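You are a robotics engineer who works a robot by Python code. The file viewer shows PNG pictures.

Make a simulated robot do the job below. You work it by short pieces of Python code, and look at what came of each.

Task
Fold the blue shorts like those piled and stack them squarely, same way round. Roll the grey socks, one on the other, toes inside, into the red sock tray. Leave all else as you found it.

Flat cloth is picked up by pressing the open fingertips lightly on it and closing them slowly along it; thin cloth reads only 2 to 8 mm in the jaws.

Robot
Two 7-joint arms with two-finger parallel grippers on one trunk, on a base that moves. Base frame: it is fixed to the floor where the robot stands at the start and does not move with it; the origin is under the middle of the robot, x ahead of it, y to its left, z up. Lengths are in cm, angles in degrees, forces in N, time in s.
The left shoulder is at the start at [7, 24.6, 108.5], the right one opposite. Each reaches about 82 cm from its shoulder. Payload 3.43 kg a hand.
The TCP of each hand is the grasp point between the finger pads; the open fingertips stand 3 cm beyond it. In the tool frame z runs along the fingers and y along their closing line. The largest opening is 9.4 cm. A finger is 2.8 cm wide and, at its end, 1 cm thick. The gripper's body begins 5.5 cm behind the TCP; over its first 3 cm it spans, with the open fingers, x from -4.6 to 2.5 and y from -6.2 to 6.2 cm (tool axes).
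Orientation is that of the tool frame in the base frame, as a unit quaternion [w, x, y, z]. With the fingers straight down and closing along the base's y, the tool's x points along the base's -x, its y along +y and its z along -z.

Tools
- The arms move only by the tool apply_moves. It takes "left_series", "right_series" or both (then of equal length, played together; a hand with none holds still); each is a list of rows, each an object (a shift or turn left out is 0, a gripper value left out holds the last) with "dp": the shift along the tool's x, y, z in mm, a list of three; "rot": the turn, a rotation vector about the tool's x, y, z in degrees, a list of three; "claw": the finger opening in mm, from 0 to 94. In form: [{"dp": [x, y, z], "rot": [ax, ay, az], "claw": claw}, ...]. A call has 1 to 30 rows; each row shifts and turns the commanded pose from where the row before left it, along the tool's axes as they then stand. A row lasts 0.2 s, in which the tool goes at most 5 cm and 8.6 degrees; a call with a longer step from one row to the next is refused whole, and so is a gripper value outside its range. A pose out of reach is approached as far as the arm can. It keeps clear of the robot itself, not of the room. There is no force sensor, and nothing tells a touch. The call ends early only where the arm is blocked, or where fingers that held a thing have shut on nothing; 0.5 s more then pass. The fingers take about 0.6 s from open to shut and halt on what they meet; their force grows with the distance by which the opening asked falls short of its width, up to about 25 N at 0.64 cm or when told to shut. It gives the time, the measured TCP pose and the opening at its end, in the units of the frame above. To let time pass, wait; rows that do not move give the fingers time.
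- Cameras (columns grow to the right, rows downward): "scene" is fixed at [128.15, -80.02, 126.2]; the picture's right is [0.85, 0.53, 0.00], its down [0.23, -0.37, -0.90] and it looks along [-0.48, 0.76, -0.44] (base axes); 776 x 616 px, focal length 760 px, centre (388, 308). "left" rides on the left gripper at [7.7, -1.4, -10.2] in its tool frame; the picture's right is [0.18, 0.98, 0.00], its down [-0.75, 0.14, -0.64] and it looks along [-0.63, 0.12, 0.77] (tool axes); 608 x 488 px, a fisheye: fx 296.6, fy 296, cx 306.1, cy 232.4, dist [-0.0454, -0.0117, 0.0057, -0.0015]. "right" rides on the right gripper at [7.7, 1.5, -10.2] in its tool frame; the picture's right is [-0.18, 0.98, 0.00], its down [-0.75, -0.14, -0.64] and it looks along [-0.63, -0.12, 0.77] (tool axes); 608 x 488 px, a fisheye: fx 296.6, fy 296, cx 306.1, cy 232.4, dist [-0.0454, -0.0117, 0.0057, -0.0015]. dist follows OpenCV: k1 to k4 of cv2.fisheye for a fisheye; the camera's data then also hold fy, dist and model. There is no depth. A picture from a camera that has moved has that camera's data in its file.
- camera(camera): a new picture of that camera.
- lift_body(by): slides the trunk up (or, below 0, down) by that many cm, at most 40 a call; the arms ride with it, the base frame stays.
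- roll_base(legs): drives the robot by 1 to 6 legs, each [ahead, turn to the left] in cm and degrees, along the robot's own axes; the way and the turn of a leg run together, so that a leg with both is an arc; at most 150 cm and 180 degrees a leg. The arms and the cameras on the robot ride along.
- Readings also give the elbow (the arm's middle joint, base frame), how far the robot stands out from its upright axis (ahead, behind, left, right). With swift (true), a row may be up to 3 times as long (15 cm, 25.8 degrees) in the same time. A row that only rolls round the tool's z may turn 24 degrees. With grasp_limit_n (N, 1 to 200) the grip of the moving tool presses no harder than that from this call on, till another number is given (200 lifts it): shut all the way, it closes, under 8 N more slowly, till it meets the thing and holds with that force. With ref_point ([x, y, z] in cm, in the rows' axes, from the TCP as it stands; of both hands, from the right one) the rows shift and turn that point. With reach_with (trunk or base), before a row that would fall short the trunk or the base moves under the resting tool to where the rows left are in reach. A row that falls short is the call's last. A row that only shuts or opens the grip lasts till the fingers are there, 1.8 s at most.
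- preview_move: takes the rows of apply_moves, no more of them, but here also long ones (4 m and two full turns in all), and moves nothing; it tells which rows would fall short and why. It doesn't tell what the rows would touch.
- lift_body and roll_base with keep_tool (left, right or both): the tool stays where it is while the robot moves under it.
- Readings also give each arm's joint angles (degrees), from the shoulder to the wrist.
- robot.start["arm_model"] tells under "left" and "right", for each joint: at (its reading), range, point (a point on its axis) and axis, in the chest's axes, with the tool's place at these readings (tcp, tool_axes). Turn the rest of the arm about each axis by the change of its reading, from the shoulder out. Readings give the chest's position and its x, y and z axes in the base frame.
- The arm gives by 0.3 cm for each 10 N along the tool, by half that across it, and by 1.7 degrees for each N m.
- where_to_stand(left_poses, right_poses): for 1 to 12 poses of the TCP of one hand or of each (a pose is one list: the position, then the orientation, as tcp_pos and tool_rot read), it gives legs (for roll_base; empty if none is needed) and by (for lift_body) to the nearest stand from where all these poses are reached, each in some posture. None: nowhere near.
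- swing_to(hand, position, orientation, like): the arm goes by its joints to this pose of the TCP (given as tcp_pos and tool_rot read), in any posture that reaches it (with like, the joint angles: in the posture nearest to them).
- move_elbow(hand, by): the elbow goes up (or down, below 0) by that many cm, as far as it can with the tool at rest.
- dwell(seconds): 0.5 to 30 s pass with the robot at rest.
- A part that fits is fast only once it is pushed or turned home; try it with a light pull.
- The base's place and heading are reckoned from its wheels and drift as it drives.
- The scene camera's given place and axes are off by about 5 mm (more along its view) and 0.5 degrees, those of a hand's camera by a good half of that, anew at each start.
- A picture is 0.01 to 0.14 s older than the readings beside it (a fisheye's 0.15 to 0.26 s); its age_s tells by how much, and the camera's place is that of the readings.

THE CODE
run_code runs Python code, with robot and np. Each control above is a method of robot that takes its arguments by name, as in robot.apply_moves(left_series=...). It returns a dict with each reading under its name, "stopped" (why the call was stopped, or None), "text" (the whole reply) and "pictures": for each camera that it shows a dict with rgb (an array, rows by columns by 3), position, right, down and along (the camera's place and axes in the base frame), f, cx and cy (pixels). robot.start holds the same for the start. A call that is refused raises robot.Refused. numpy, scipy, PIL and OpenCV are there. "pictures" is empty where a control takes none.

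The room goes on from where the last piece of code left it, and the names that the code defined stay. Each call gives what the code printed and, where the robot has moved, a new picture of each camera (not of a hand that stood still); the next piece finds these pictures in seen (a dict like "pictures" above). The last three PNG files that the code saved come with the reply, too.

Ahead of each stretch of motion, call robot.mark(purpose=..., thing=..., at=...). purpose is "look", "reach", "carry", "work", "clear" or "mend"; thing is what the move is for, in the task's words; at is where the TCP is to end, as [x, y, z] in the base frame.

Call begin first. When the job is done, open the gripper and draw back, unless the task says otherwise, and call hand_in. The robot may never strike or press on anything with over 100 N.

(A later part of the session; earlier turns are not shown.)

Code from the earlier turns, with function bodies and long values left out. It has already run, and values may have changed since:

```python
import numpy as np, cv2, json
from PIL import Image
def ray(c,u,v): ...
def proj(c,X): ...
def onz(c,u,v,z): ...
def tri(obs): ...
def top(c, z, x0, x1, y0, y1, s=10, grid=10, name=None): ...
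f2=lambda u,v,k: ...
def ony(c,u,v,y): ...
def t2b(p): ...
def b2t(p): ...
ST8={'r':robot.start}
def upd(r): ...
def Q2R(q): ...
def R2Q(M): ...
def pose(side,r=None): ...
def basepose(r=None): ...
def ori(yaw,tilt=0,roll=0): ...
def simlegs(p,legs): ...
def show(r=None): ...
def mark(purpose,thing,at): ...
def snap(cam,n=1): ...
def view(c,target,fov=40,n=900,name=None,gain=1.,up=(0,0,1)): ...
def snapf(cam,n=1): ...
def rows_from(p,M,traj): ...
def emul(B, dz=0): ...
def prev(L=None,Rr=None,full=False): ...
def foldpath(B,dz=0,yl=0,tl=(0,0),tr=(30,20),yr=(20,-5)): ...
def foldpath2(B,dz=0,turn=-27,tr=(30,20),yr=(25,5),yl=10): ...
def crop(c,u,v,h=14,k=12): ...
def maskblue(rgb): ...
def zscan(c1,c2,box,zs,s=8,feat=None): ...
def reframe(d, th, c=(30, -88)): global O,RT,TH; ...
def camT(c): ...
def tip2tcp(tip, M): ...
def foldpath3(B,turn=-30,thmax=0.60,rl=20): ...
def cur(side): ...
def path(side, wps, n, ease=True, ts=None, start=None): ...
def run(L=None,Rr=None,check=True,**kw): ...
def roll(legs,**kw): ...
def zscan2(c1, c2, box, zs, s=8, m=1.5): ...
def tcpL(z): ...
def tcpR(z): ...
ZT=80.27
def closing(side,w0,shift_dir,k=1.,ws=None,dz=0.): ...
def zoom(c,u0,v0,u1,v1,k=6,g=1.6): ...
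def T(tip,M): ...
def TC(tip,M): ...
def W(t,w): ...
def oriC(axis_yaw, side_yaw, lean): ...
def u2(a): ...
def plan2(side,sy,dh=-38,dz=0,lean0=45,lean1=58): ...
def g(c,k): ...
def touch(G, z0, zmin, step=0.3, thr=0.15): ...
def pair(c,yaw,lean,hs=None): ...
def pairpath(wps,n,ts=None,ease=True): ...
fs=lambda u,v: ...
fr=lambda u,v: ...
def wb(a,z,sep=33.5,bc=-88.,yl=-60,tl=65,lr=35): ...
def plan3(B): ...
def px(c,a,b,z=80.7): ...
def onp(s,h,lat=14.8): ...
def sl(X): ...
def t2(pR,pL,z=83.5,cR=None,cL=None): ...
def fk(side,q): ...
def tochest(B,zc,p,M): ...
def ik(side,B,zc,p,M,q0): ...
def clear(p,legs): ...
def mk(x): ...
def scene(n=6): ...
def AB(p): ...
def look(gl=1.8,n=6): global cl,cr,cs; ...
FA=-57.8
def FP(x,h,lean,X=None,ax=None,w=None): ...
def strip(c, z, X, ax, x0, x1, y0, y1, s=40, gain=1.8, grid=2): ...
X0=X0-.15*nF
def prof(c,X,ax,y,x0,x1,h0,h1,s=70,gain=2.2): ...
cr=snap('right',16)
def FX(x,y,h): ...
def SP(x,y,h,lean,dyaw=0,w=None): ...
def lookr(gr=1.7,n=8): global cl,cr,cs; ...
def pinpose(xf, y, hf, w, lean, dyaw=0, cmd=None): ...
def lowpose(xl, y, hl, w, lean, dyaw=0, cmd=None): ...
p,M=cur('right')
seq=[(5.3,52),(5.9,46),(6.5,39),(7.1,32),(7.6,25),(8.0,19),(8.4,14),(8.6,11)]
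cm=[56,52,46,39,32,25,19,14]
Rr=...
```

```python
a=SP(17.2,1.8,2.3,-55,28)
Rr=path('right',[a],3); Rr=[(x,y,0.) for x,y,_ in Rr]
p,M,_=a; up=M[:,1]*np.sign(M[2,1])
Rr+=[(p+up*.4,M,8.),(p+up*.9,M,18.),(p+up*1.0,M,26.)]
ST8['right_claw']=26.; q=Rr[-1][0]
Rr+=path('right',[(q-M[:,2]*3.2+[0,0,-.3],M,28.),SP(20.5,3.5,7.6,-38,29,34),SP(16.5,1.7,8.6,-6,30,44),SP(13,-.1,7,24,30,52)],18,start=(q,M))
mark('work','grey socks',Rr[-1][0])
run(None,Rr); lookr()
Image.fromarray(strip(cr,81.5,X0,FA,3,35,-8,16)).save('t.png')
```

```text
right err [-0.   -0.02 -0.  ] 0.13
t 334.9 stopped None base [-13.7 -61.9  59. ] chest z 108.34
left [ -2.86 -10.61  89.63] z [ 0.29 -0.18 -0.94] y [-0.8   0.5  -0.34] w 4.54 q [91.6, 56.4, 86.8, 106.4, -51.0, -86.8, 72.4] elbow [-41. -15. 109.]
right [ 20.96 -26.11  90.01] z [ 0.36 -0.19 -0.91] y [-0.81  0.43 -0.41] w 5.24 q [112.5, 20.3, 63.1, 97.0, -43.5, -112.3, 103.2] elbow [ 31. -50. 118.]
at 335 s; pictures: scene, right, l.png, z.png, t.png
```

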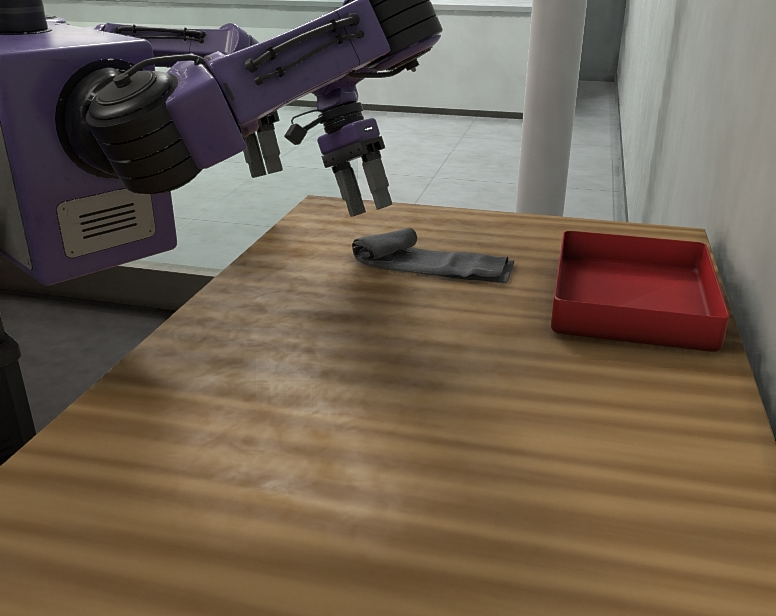

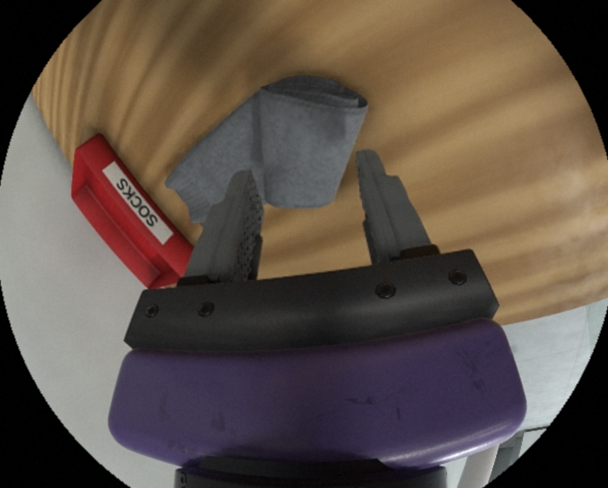

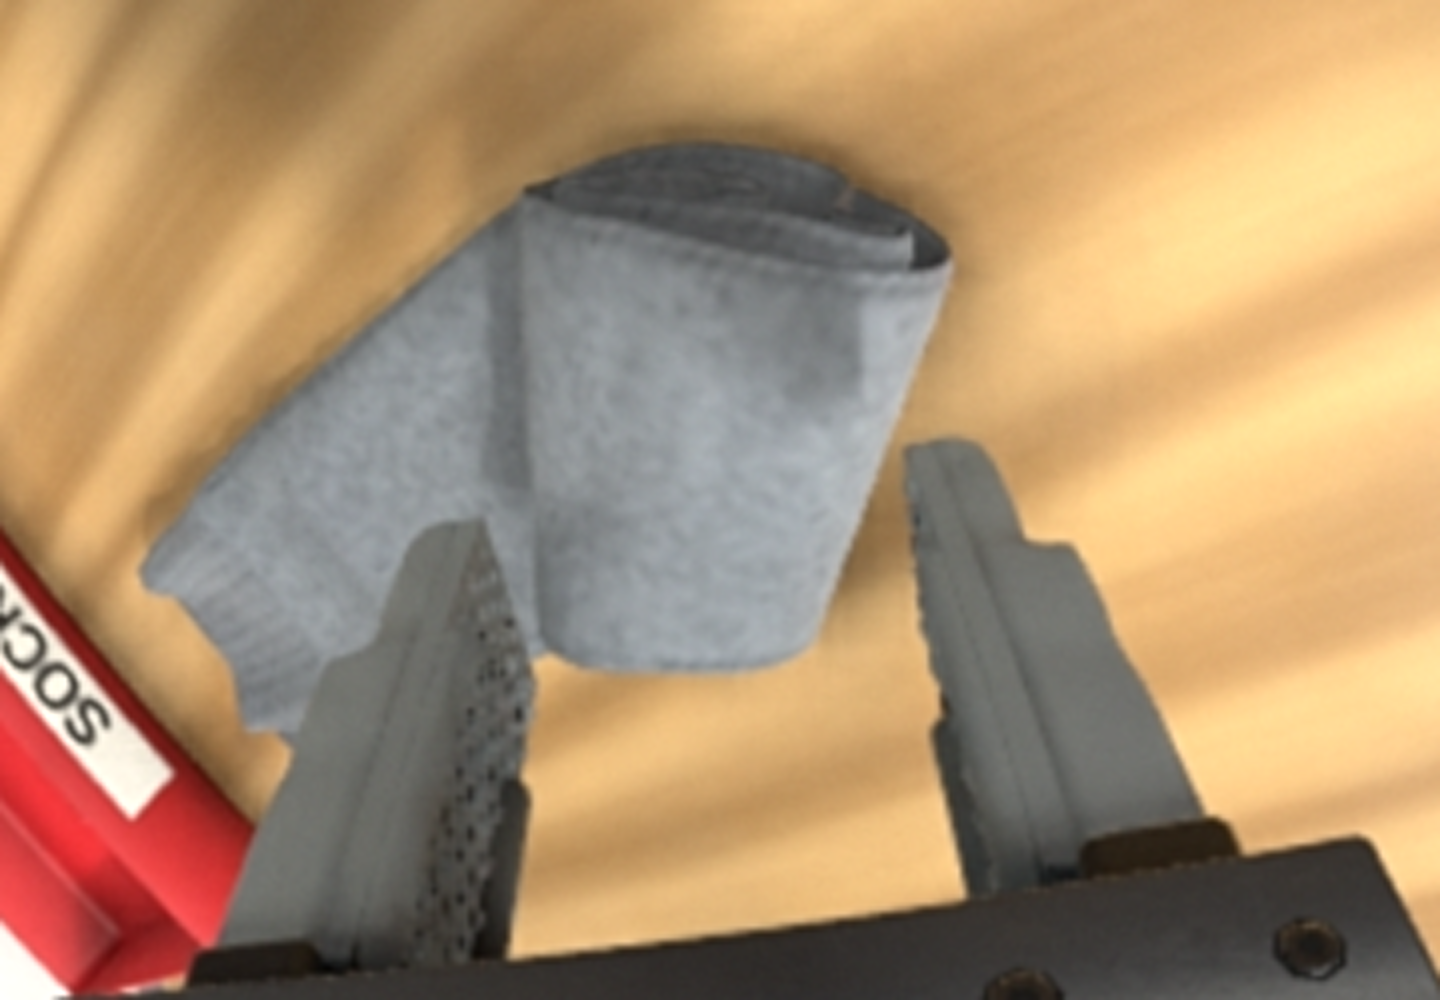

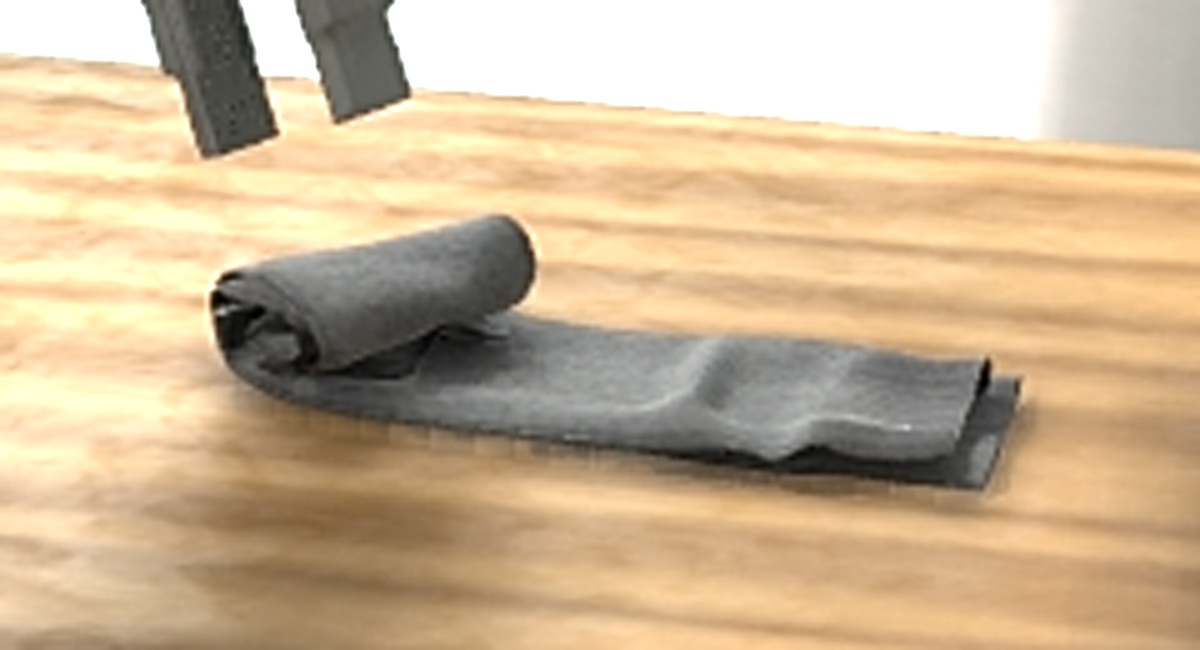

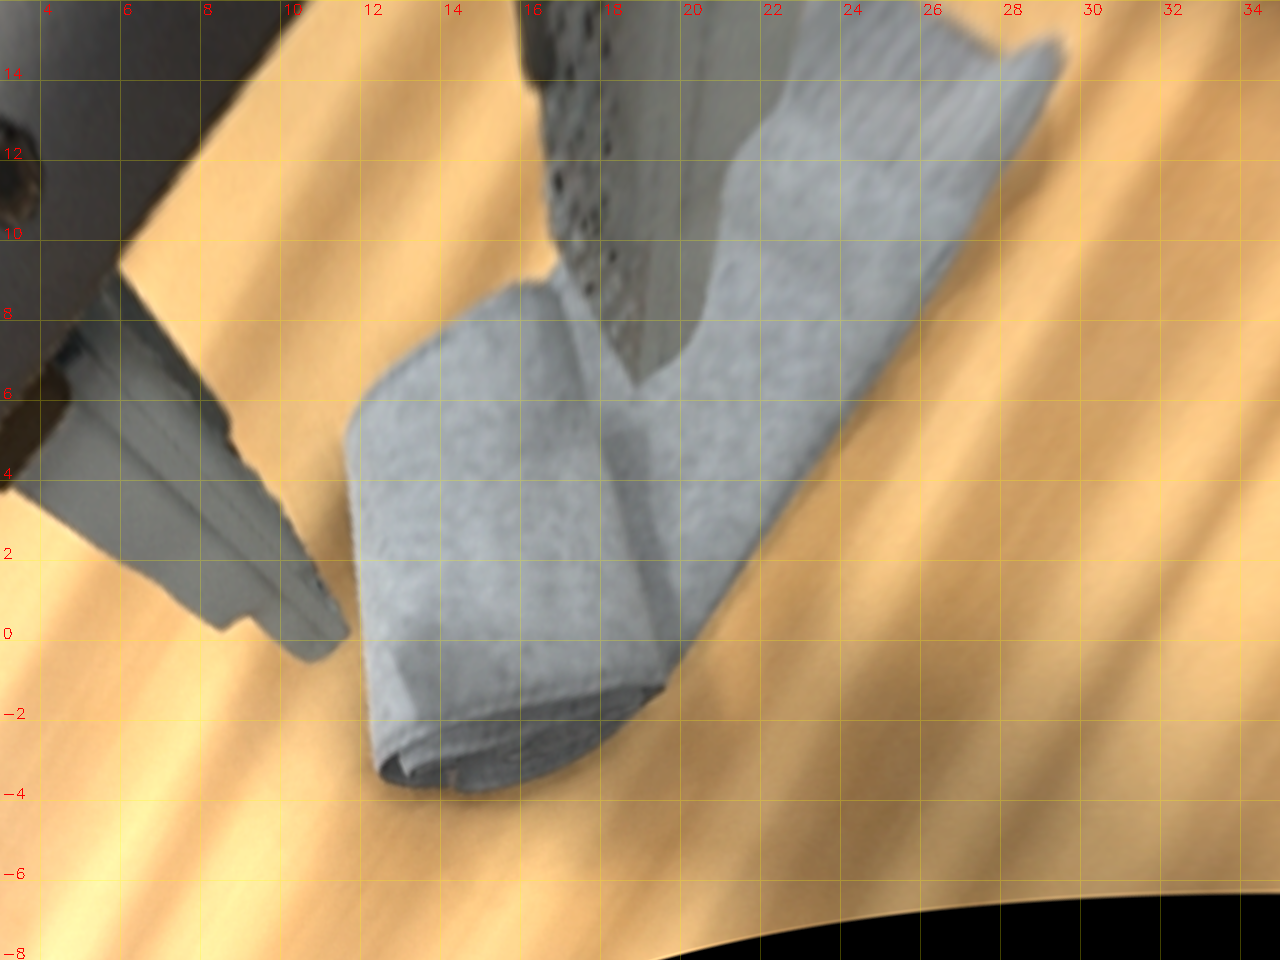

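```python
DY=5.5; ST8['right_claw']=52.
def yy(x): return .4+(x-12)*np.tan(np.radians(DY))
Rr=path('right',[lowpose(10.2,yy(10.2),3.0,60,38,DY+6),lowpose(10.7,yy(10.7),.47,62,45,DY)],8,ts=[0,1.3,2.2])
seq=[(11.4,58),(12.1,52),(12.7,44),(13.2,35),(13.6,27),(13.95,20),(14.2,15)]
cm=[62,58,52,44,35,27,20]
Rr+=[lowpose(x,yy(x),.47,w,45,DY,c_) for (x,w),c_ in zip(seq,cm)]
Rr+=[lowpose(14.25,yy(14.25),.55,14,45,DY,c_) for c_ in(13,4,0,0)]
mark('reach','grey socks',Rr[-1][0])
run(None,Rr); lookr()
```

```text
right err [ 0.   -0.06  0.12] 0.31
t 339.7 stopped None base [-13.7 -61.9  59. ] chest z 108.33
left [ -2.87 -10.65  89.66] z [ 0.29 -0.18 -0.94] y [-0.8   0.5  -0.34] w 4.54 q [91.6, 56.4, 86.8, 106.4, -51.0, -86.8, 72.4] elbow [-41. -15. 109.]
right [ 22.32 -26.1   83.56] z [ 0.44 -0.56 -0.7 ] y [-0.43  0.56 -0.71] w 0.99 q [105.3, -0.5, 46.1, 71.4, -21.9, -125.7, 122.6] elbow [ 23. -43. 114.]
at 340 s; pictures: scene, right, l.png, z.png
```

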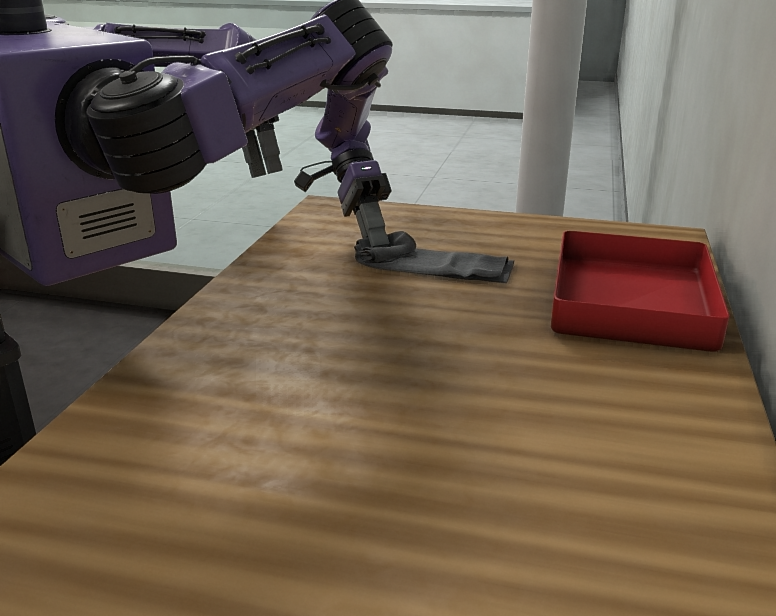

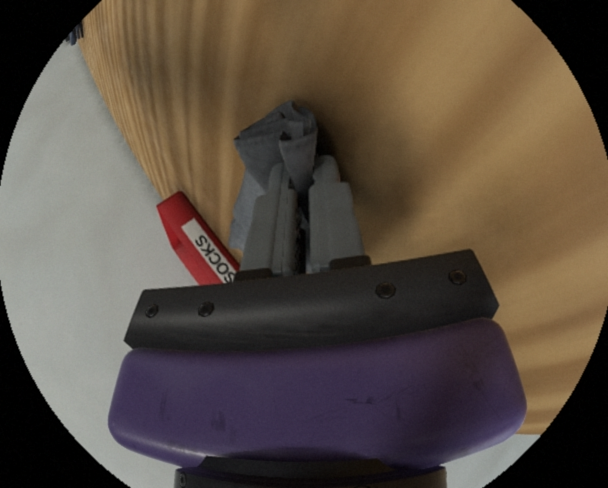

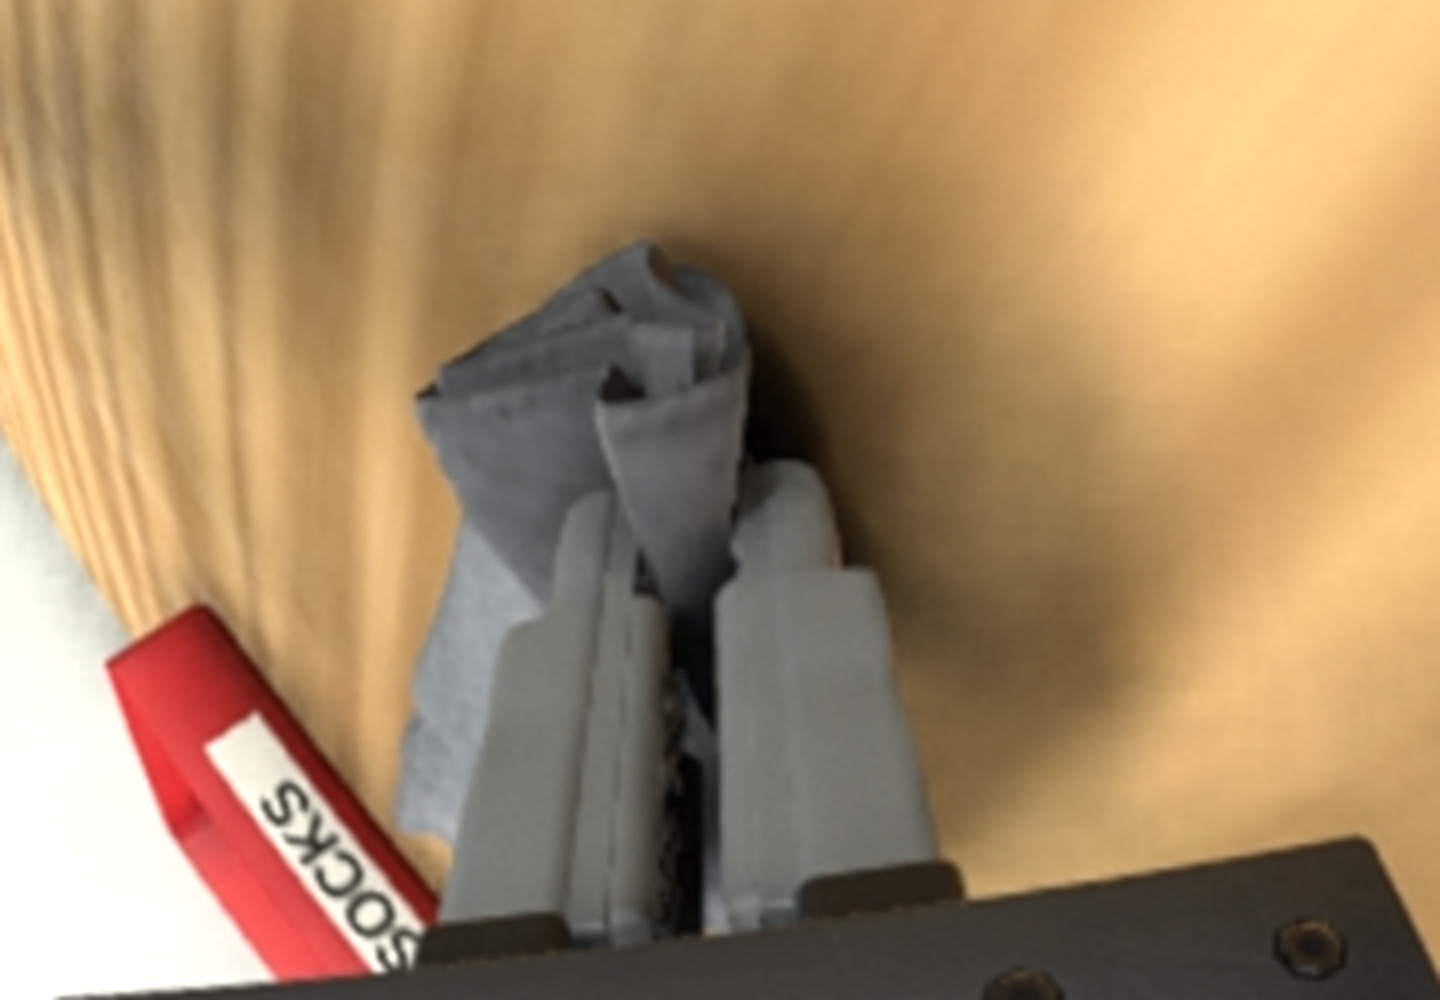

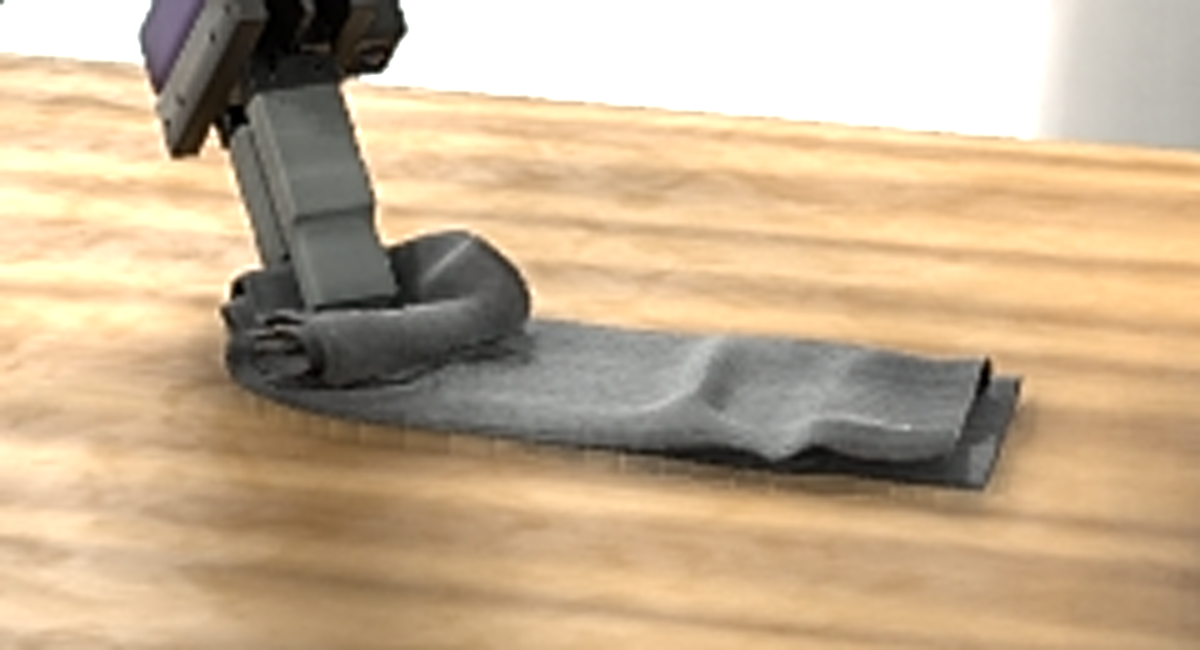

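```python
wps=[SP(13.2,-1.7,1.9,35,7),SP(11.6,-4.5,3.5,14,12),SP(13.1,-3.0,5.5,-14,27),SP(15.6,.1,5.1,-39,44),SP(17.5,3.1,3.2,-55,55)]
Rr=path('right',wps,23,ts=[0,16,40,70,98,118])
mark('work','grey socks',Rr[-1][0])
run(None,Rr); lookr(2.0)
```

```text
right err [-0.04 -0.03 -0.  ] 0.15
t 344.8 stopped None base [-13.7 -61.9  59. ] chest z 108.27
left [ -2.81 -10.61  89.64] z [ 0.29 -0.18 -0.94] y [-0.8   0.5  -0.34] w 4.54 q [91.7, 56.4, 86.9, 106.4, -50.9, -86.9, 72.5] elbow [-41. -15. 109.]
right [ 29.56 -28.91  85.19] z [-0.82  0.04 -0.57] y [-0.57  0.03  0.82] w 0.73 q [79.0, 50.7, 86.4, 75.5, -6.9, -102.0, 19.0] elbow [ 39. -62. 104.]
at 345 s; pictures: scene, right, l.png, z.png
```

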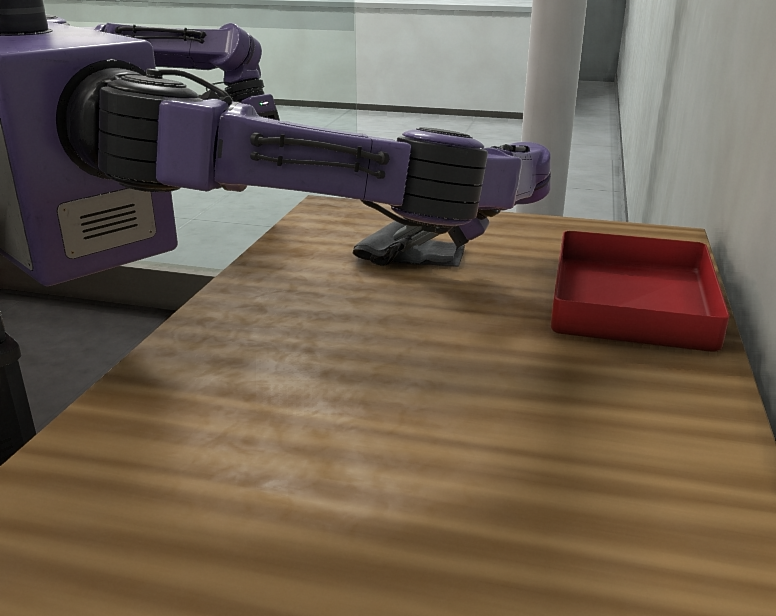

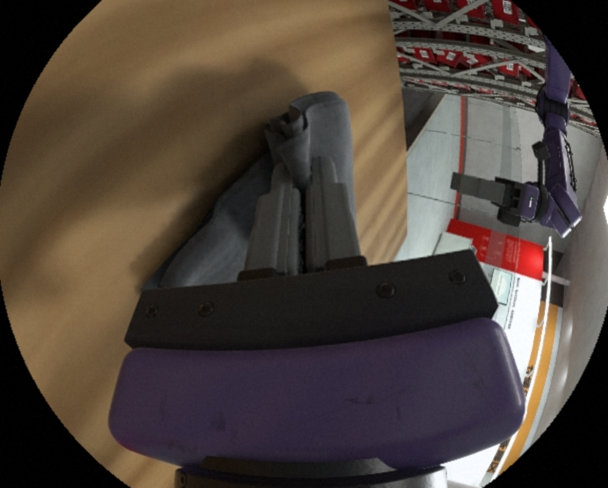

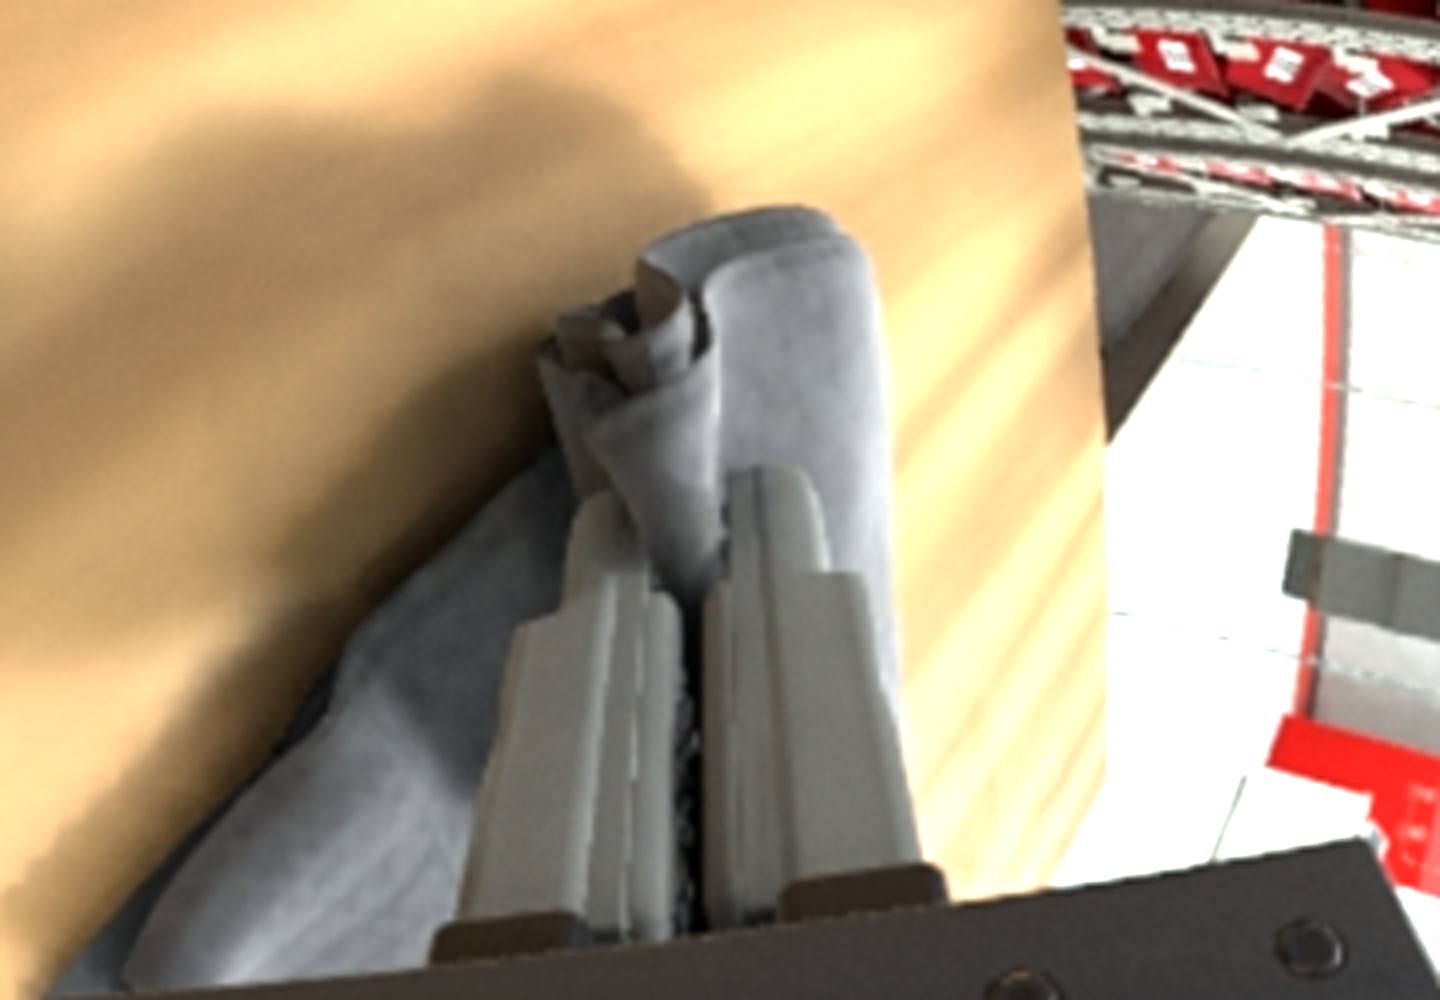

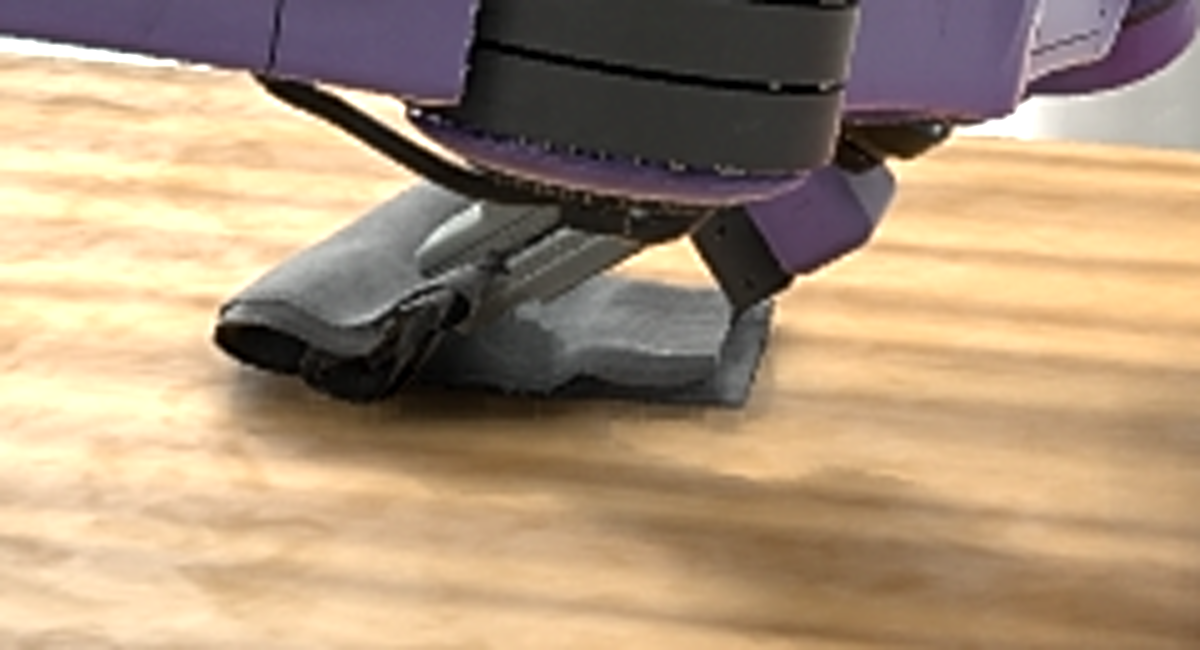

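```python
cl=snap('left',12); cr=snap('right',12); cs=scene(16)
p,M=pose('right'); tip=p+3*M[:,2]; print(tip.round(1))
ims=[]
for c,gn in((cs,1.8),(cr,2.0),(cl,2.2)):
    im=top(g(c,gn),80.9,12,44,-38,-14,24,2); cv2.circle(im,(int((-14-tip[1])*24),int((44-tip[0])*24)),5,(255,0,0),-1); ims.append(im)
Image.fromarray(np.hstack(ims)).save('t.png')
v=view(g(cl,2.2),[26,-27,82],40,1000,'l.png')
```

```text
[ 27.1 -28.8  83.5]
at 345 s; pictures: t.png, l.png
```

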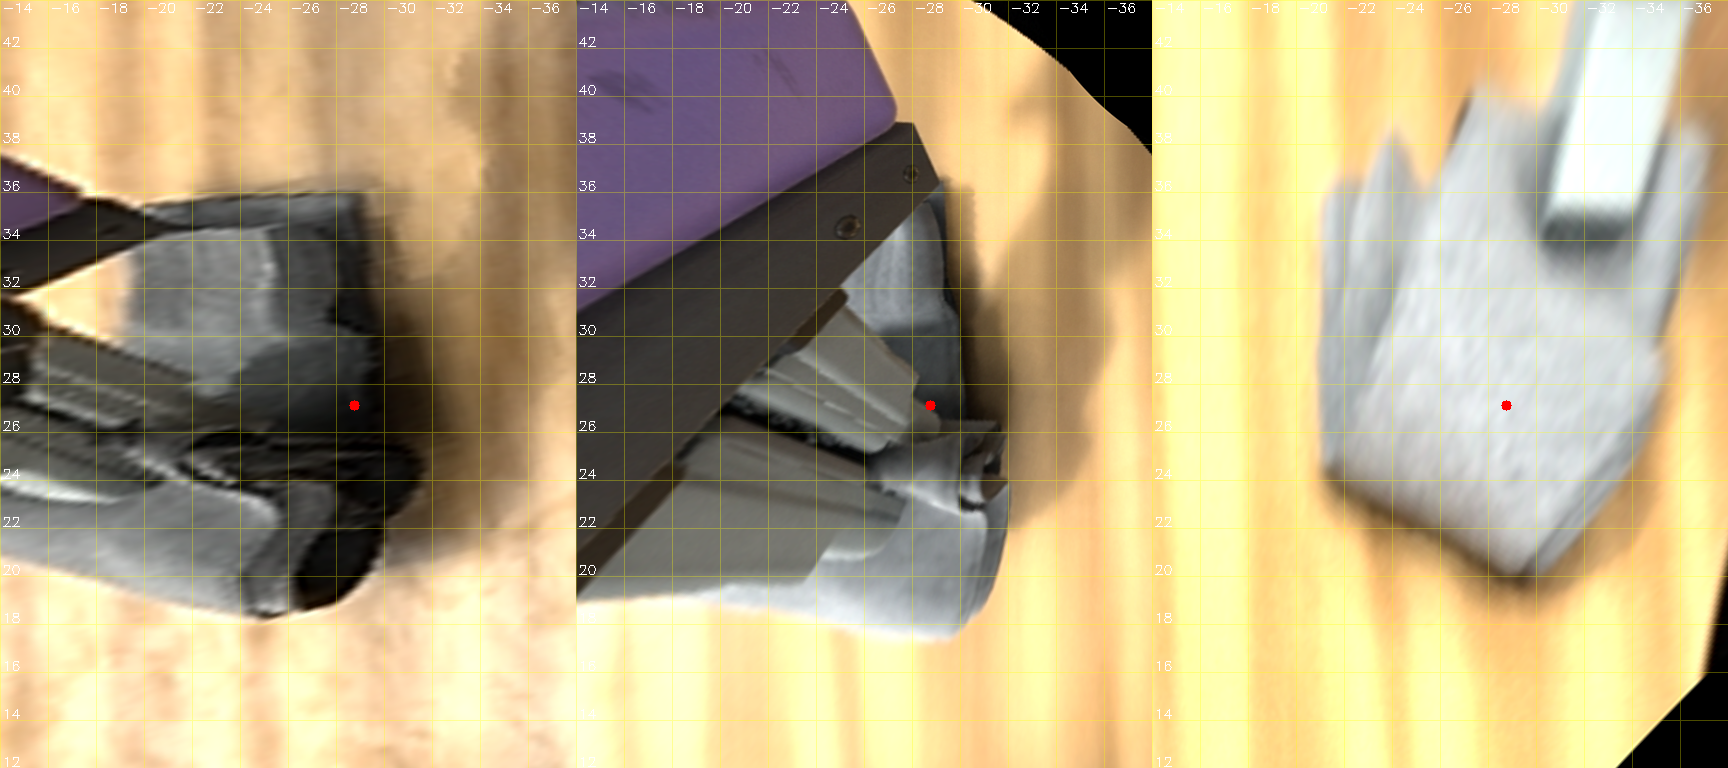

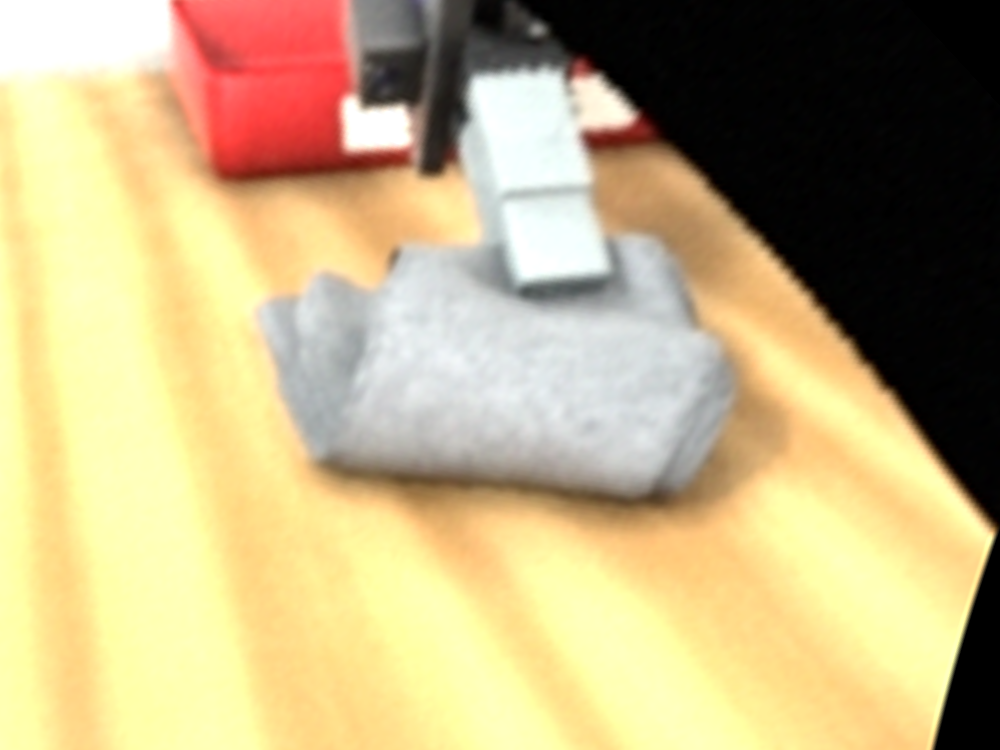

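```python
def LP(a,b,h,lean,yaw=0,w=None): return W(TC([a,b,ZT+h],oriC(yaw,90,lean)),w)
Rr=path('right',[LP(26.6,-27.4,3.3,-55,4),LP(26.5,-26.5,2.6,-55,10)],6)
mark('work','grey socks',Rr[-1][0])
run(None,Rr); lookr(2.0)
cl=snap('left',8)
p,M=pose('right'); tip=p+3*M[:,2]
ims=[]
for c,gn in((cs,1.8),(cr,2.0),(cl,2.2)):
    im=top(g(c,gn),80.9,12,44,-38,-14,24,2); cv2.circle(im,(int((-14-tip[1])*24),int((44-tip[0])*24)),5,(255,0,0),-1); ims.append(im)
Image.fromarray(np.hstack(ims)).save('t.png')
```

```text
right err [-0.   -0.04  0.06] 0.05
t 346.5 stopped None base [-13.7 -61.9  59. ] chest z 108.27
left [ -2.85 -10.61  89.64] z [ 0.29 -0.18 -0.94] y [-0.8   0.5  -0.34] w 4.54 q [91.6, 56.4, 86.9, 106.4, -50.9, -86.9, 72.4] elbow [-41. -15. 109.]
right [ 28.92 -26.11  84.65] z [-0.81 -0.14 -0.57] y [-0.56 -0.1   0.82] w 0.73 q [80.2, 36.5, 84.1, 58.3, 1.3, -119.5, 18.1] elbow [ 36. -55. 104.]
at 347 s; pictures: scene, right, l.png, z.png, t.png
```

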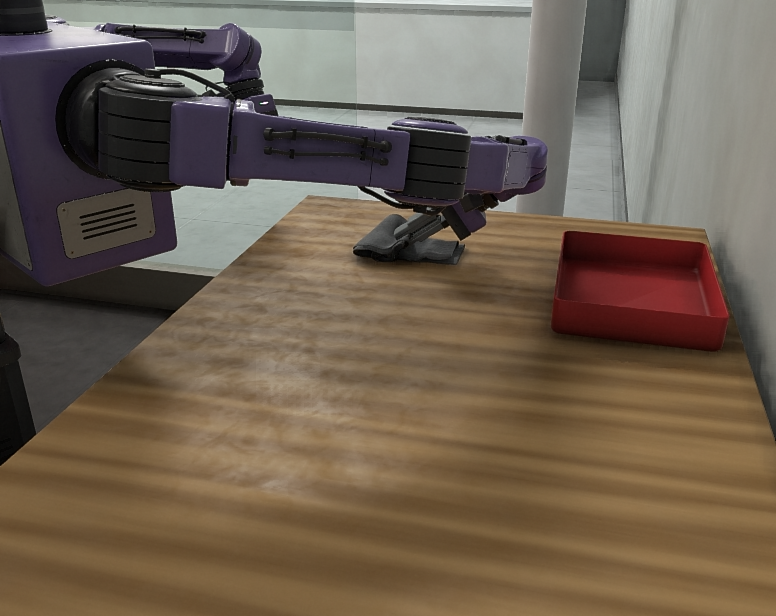

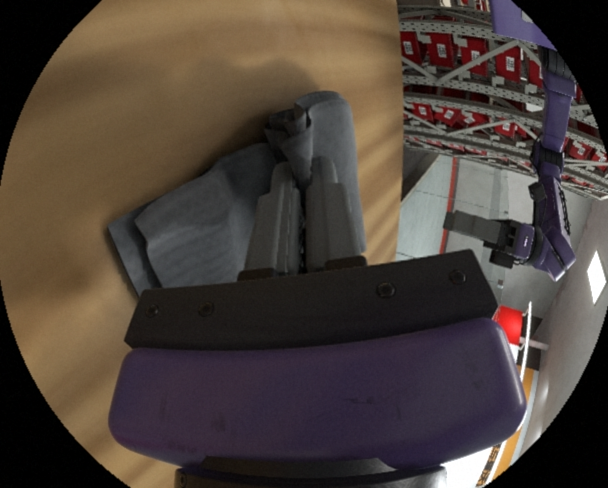

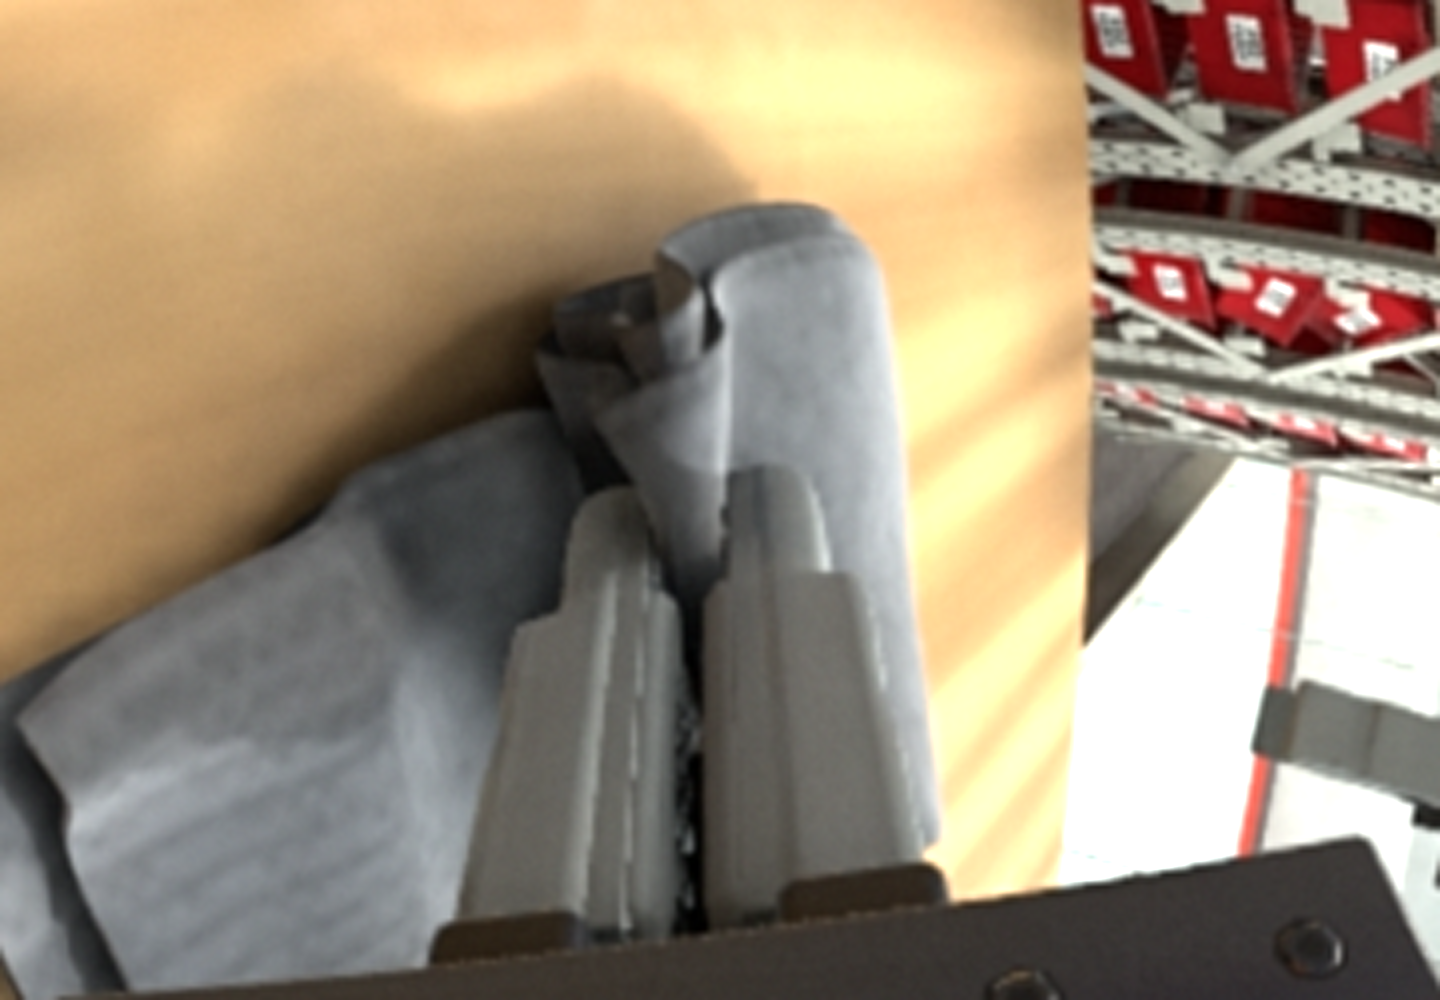

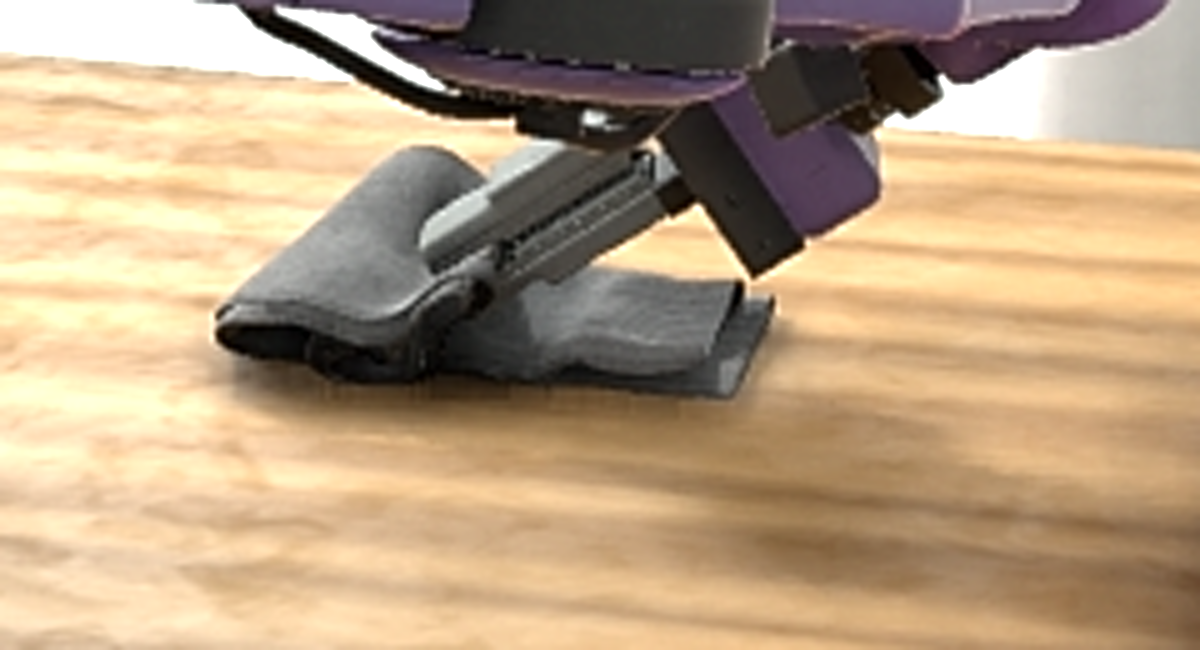

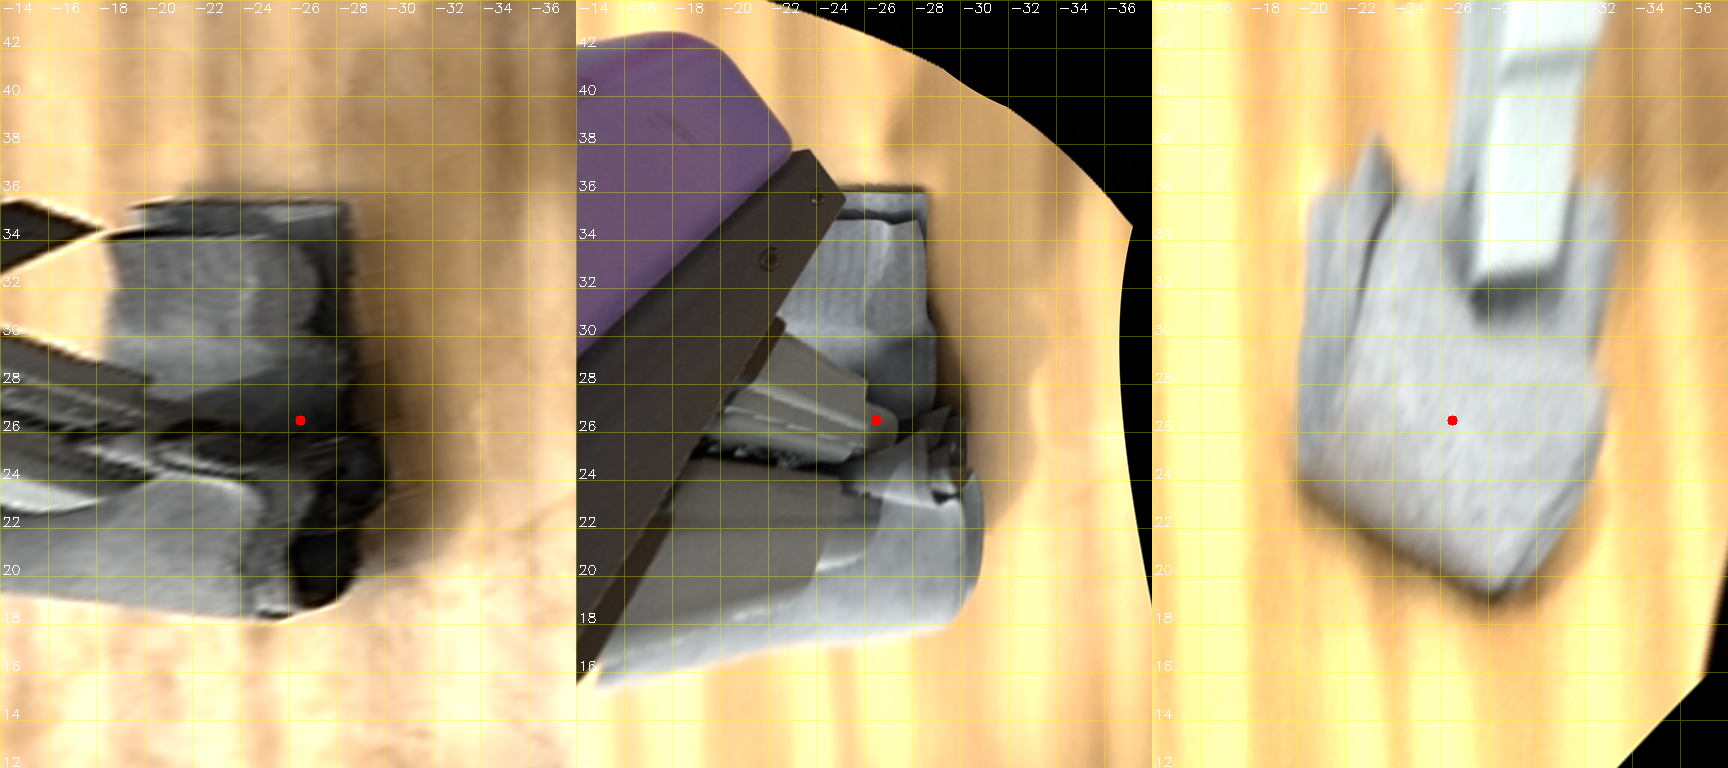

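```python
p,M,_=LP(26.9,-26.4,2.3,-55,10); up=M[:,1]*np.sign(M[2,1])
Rr=[(p,M,0.),(p+up*.4,M,8.),(p+up*.9,M,18.),(p+up*1.0,M,26.)]
ST8['right_claw']=26.; q=Rr[-1][0]
Rr+=path('right',[(q-M[:,2]*3.2+[0,0,-.3],M,28.),LP(30.5,-25.8,8.2,-38,6,36),LP(26,-25.5,9.3,-6,-2,48),LP(21.5,-25,8,24,-10,58)],18,start=(q,M))
mark('work','grey socks',Rr[-1][0])
run(None,Rr); lookr()
cl=snap('left',8)
def tops(z=81.5,a0=12,a1=44,b0=-38,b1=-14):
    ims=[top(g(c,gn),z,a0,a1,b0,b1,24,2) for c,gn in((cs,1.8),(cr,1.8),(cl,2.0))]
    Image.fromarray(np.hstack(ims)).save('t.png')
tops(); print(cr['position'].round(1))
```

```text
right err [-0.03 -0.04  0.07] 0.24
t 352.2 stopped None base [-13.7 -61.9  59. ] chest z 108.28
left [ -2.86 -10.61  89.64] z [ 0.29 -0.18 -0.94] y [-0.8   0.5  -0.34] w 4.54 q [91.6, 56.4, 86.9, 106.4, -51.0, -86.9, 72.4] elbow [-41. -15. 109.]
right [ 20.27 -24.83  91.08] z [ 0.4  -0.07 -0.91] y [-0.9   0.16 -0.41] w 5.62 q [114.1, 20.4, 64.2, 100.0, -50.2, -108.4, 87.0] elbow [ 31. -50. 119.]
[ 13.6 -31.5  99.7]
at 352 s; pictures: scene, right, l.png, z.png, t.png
```

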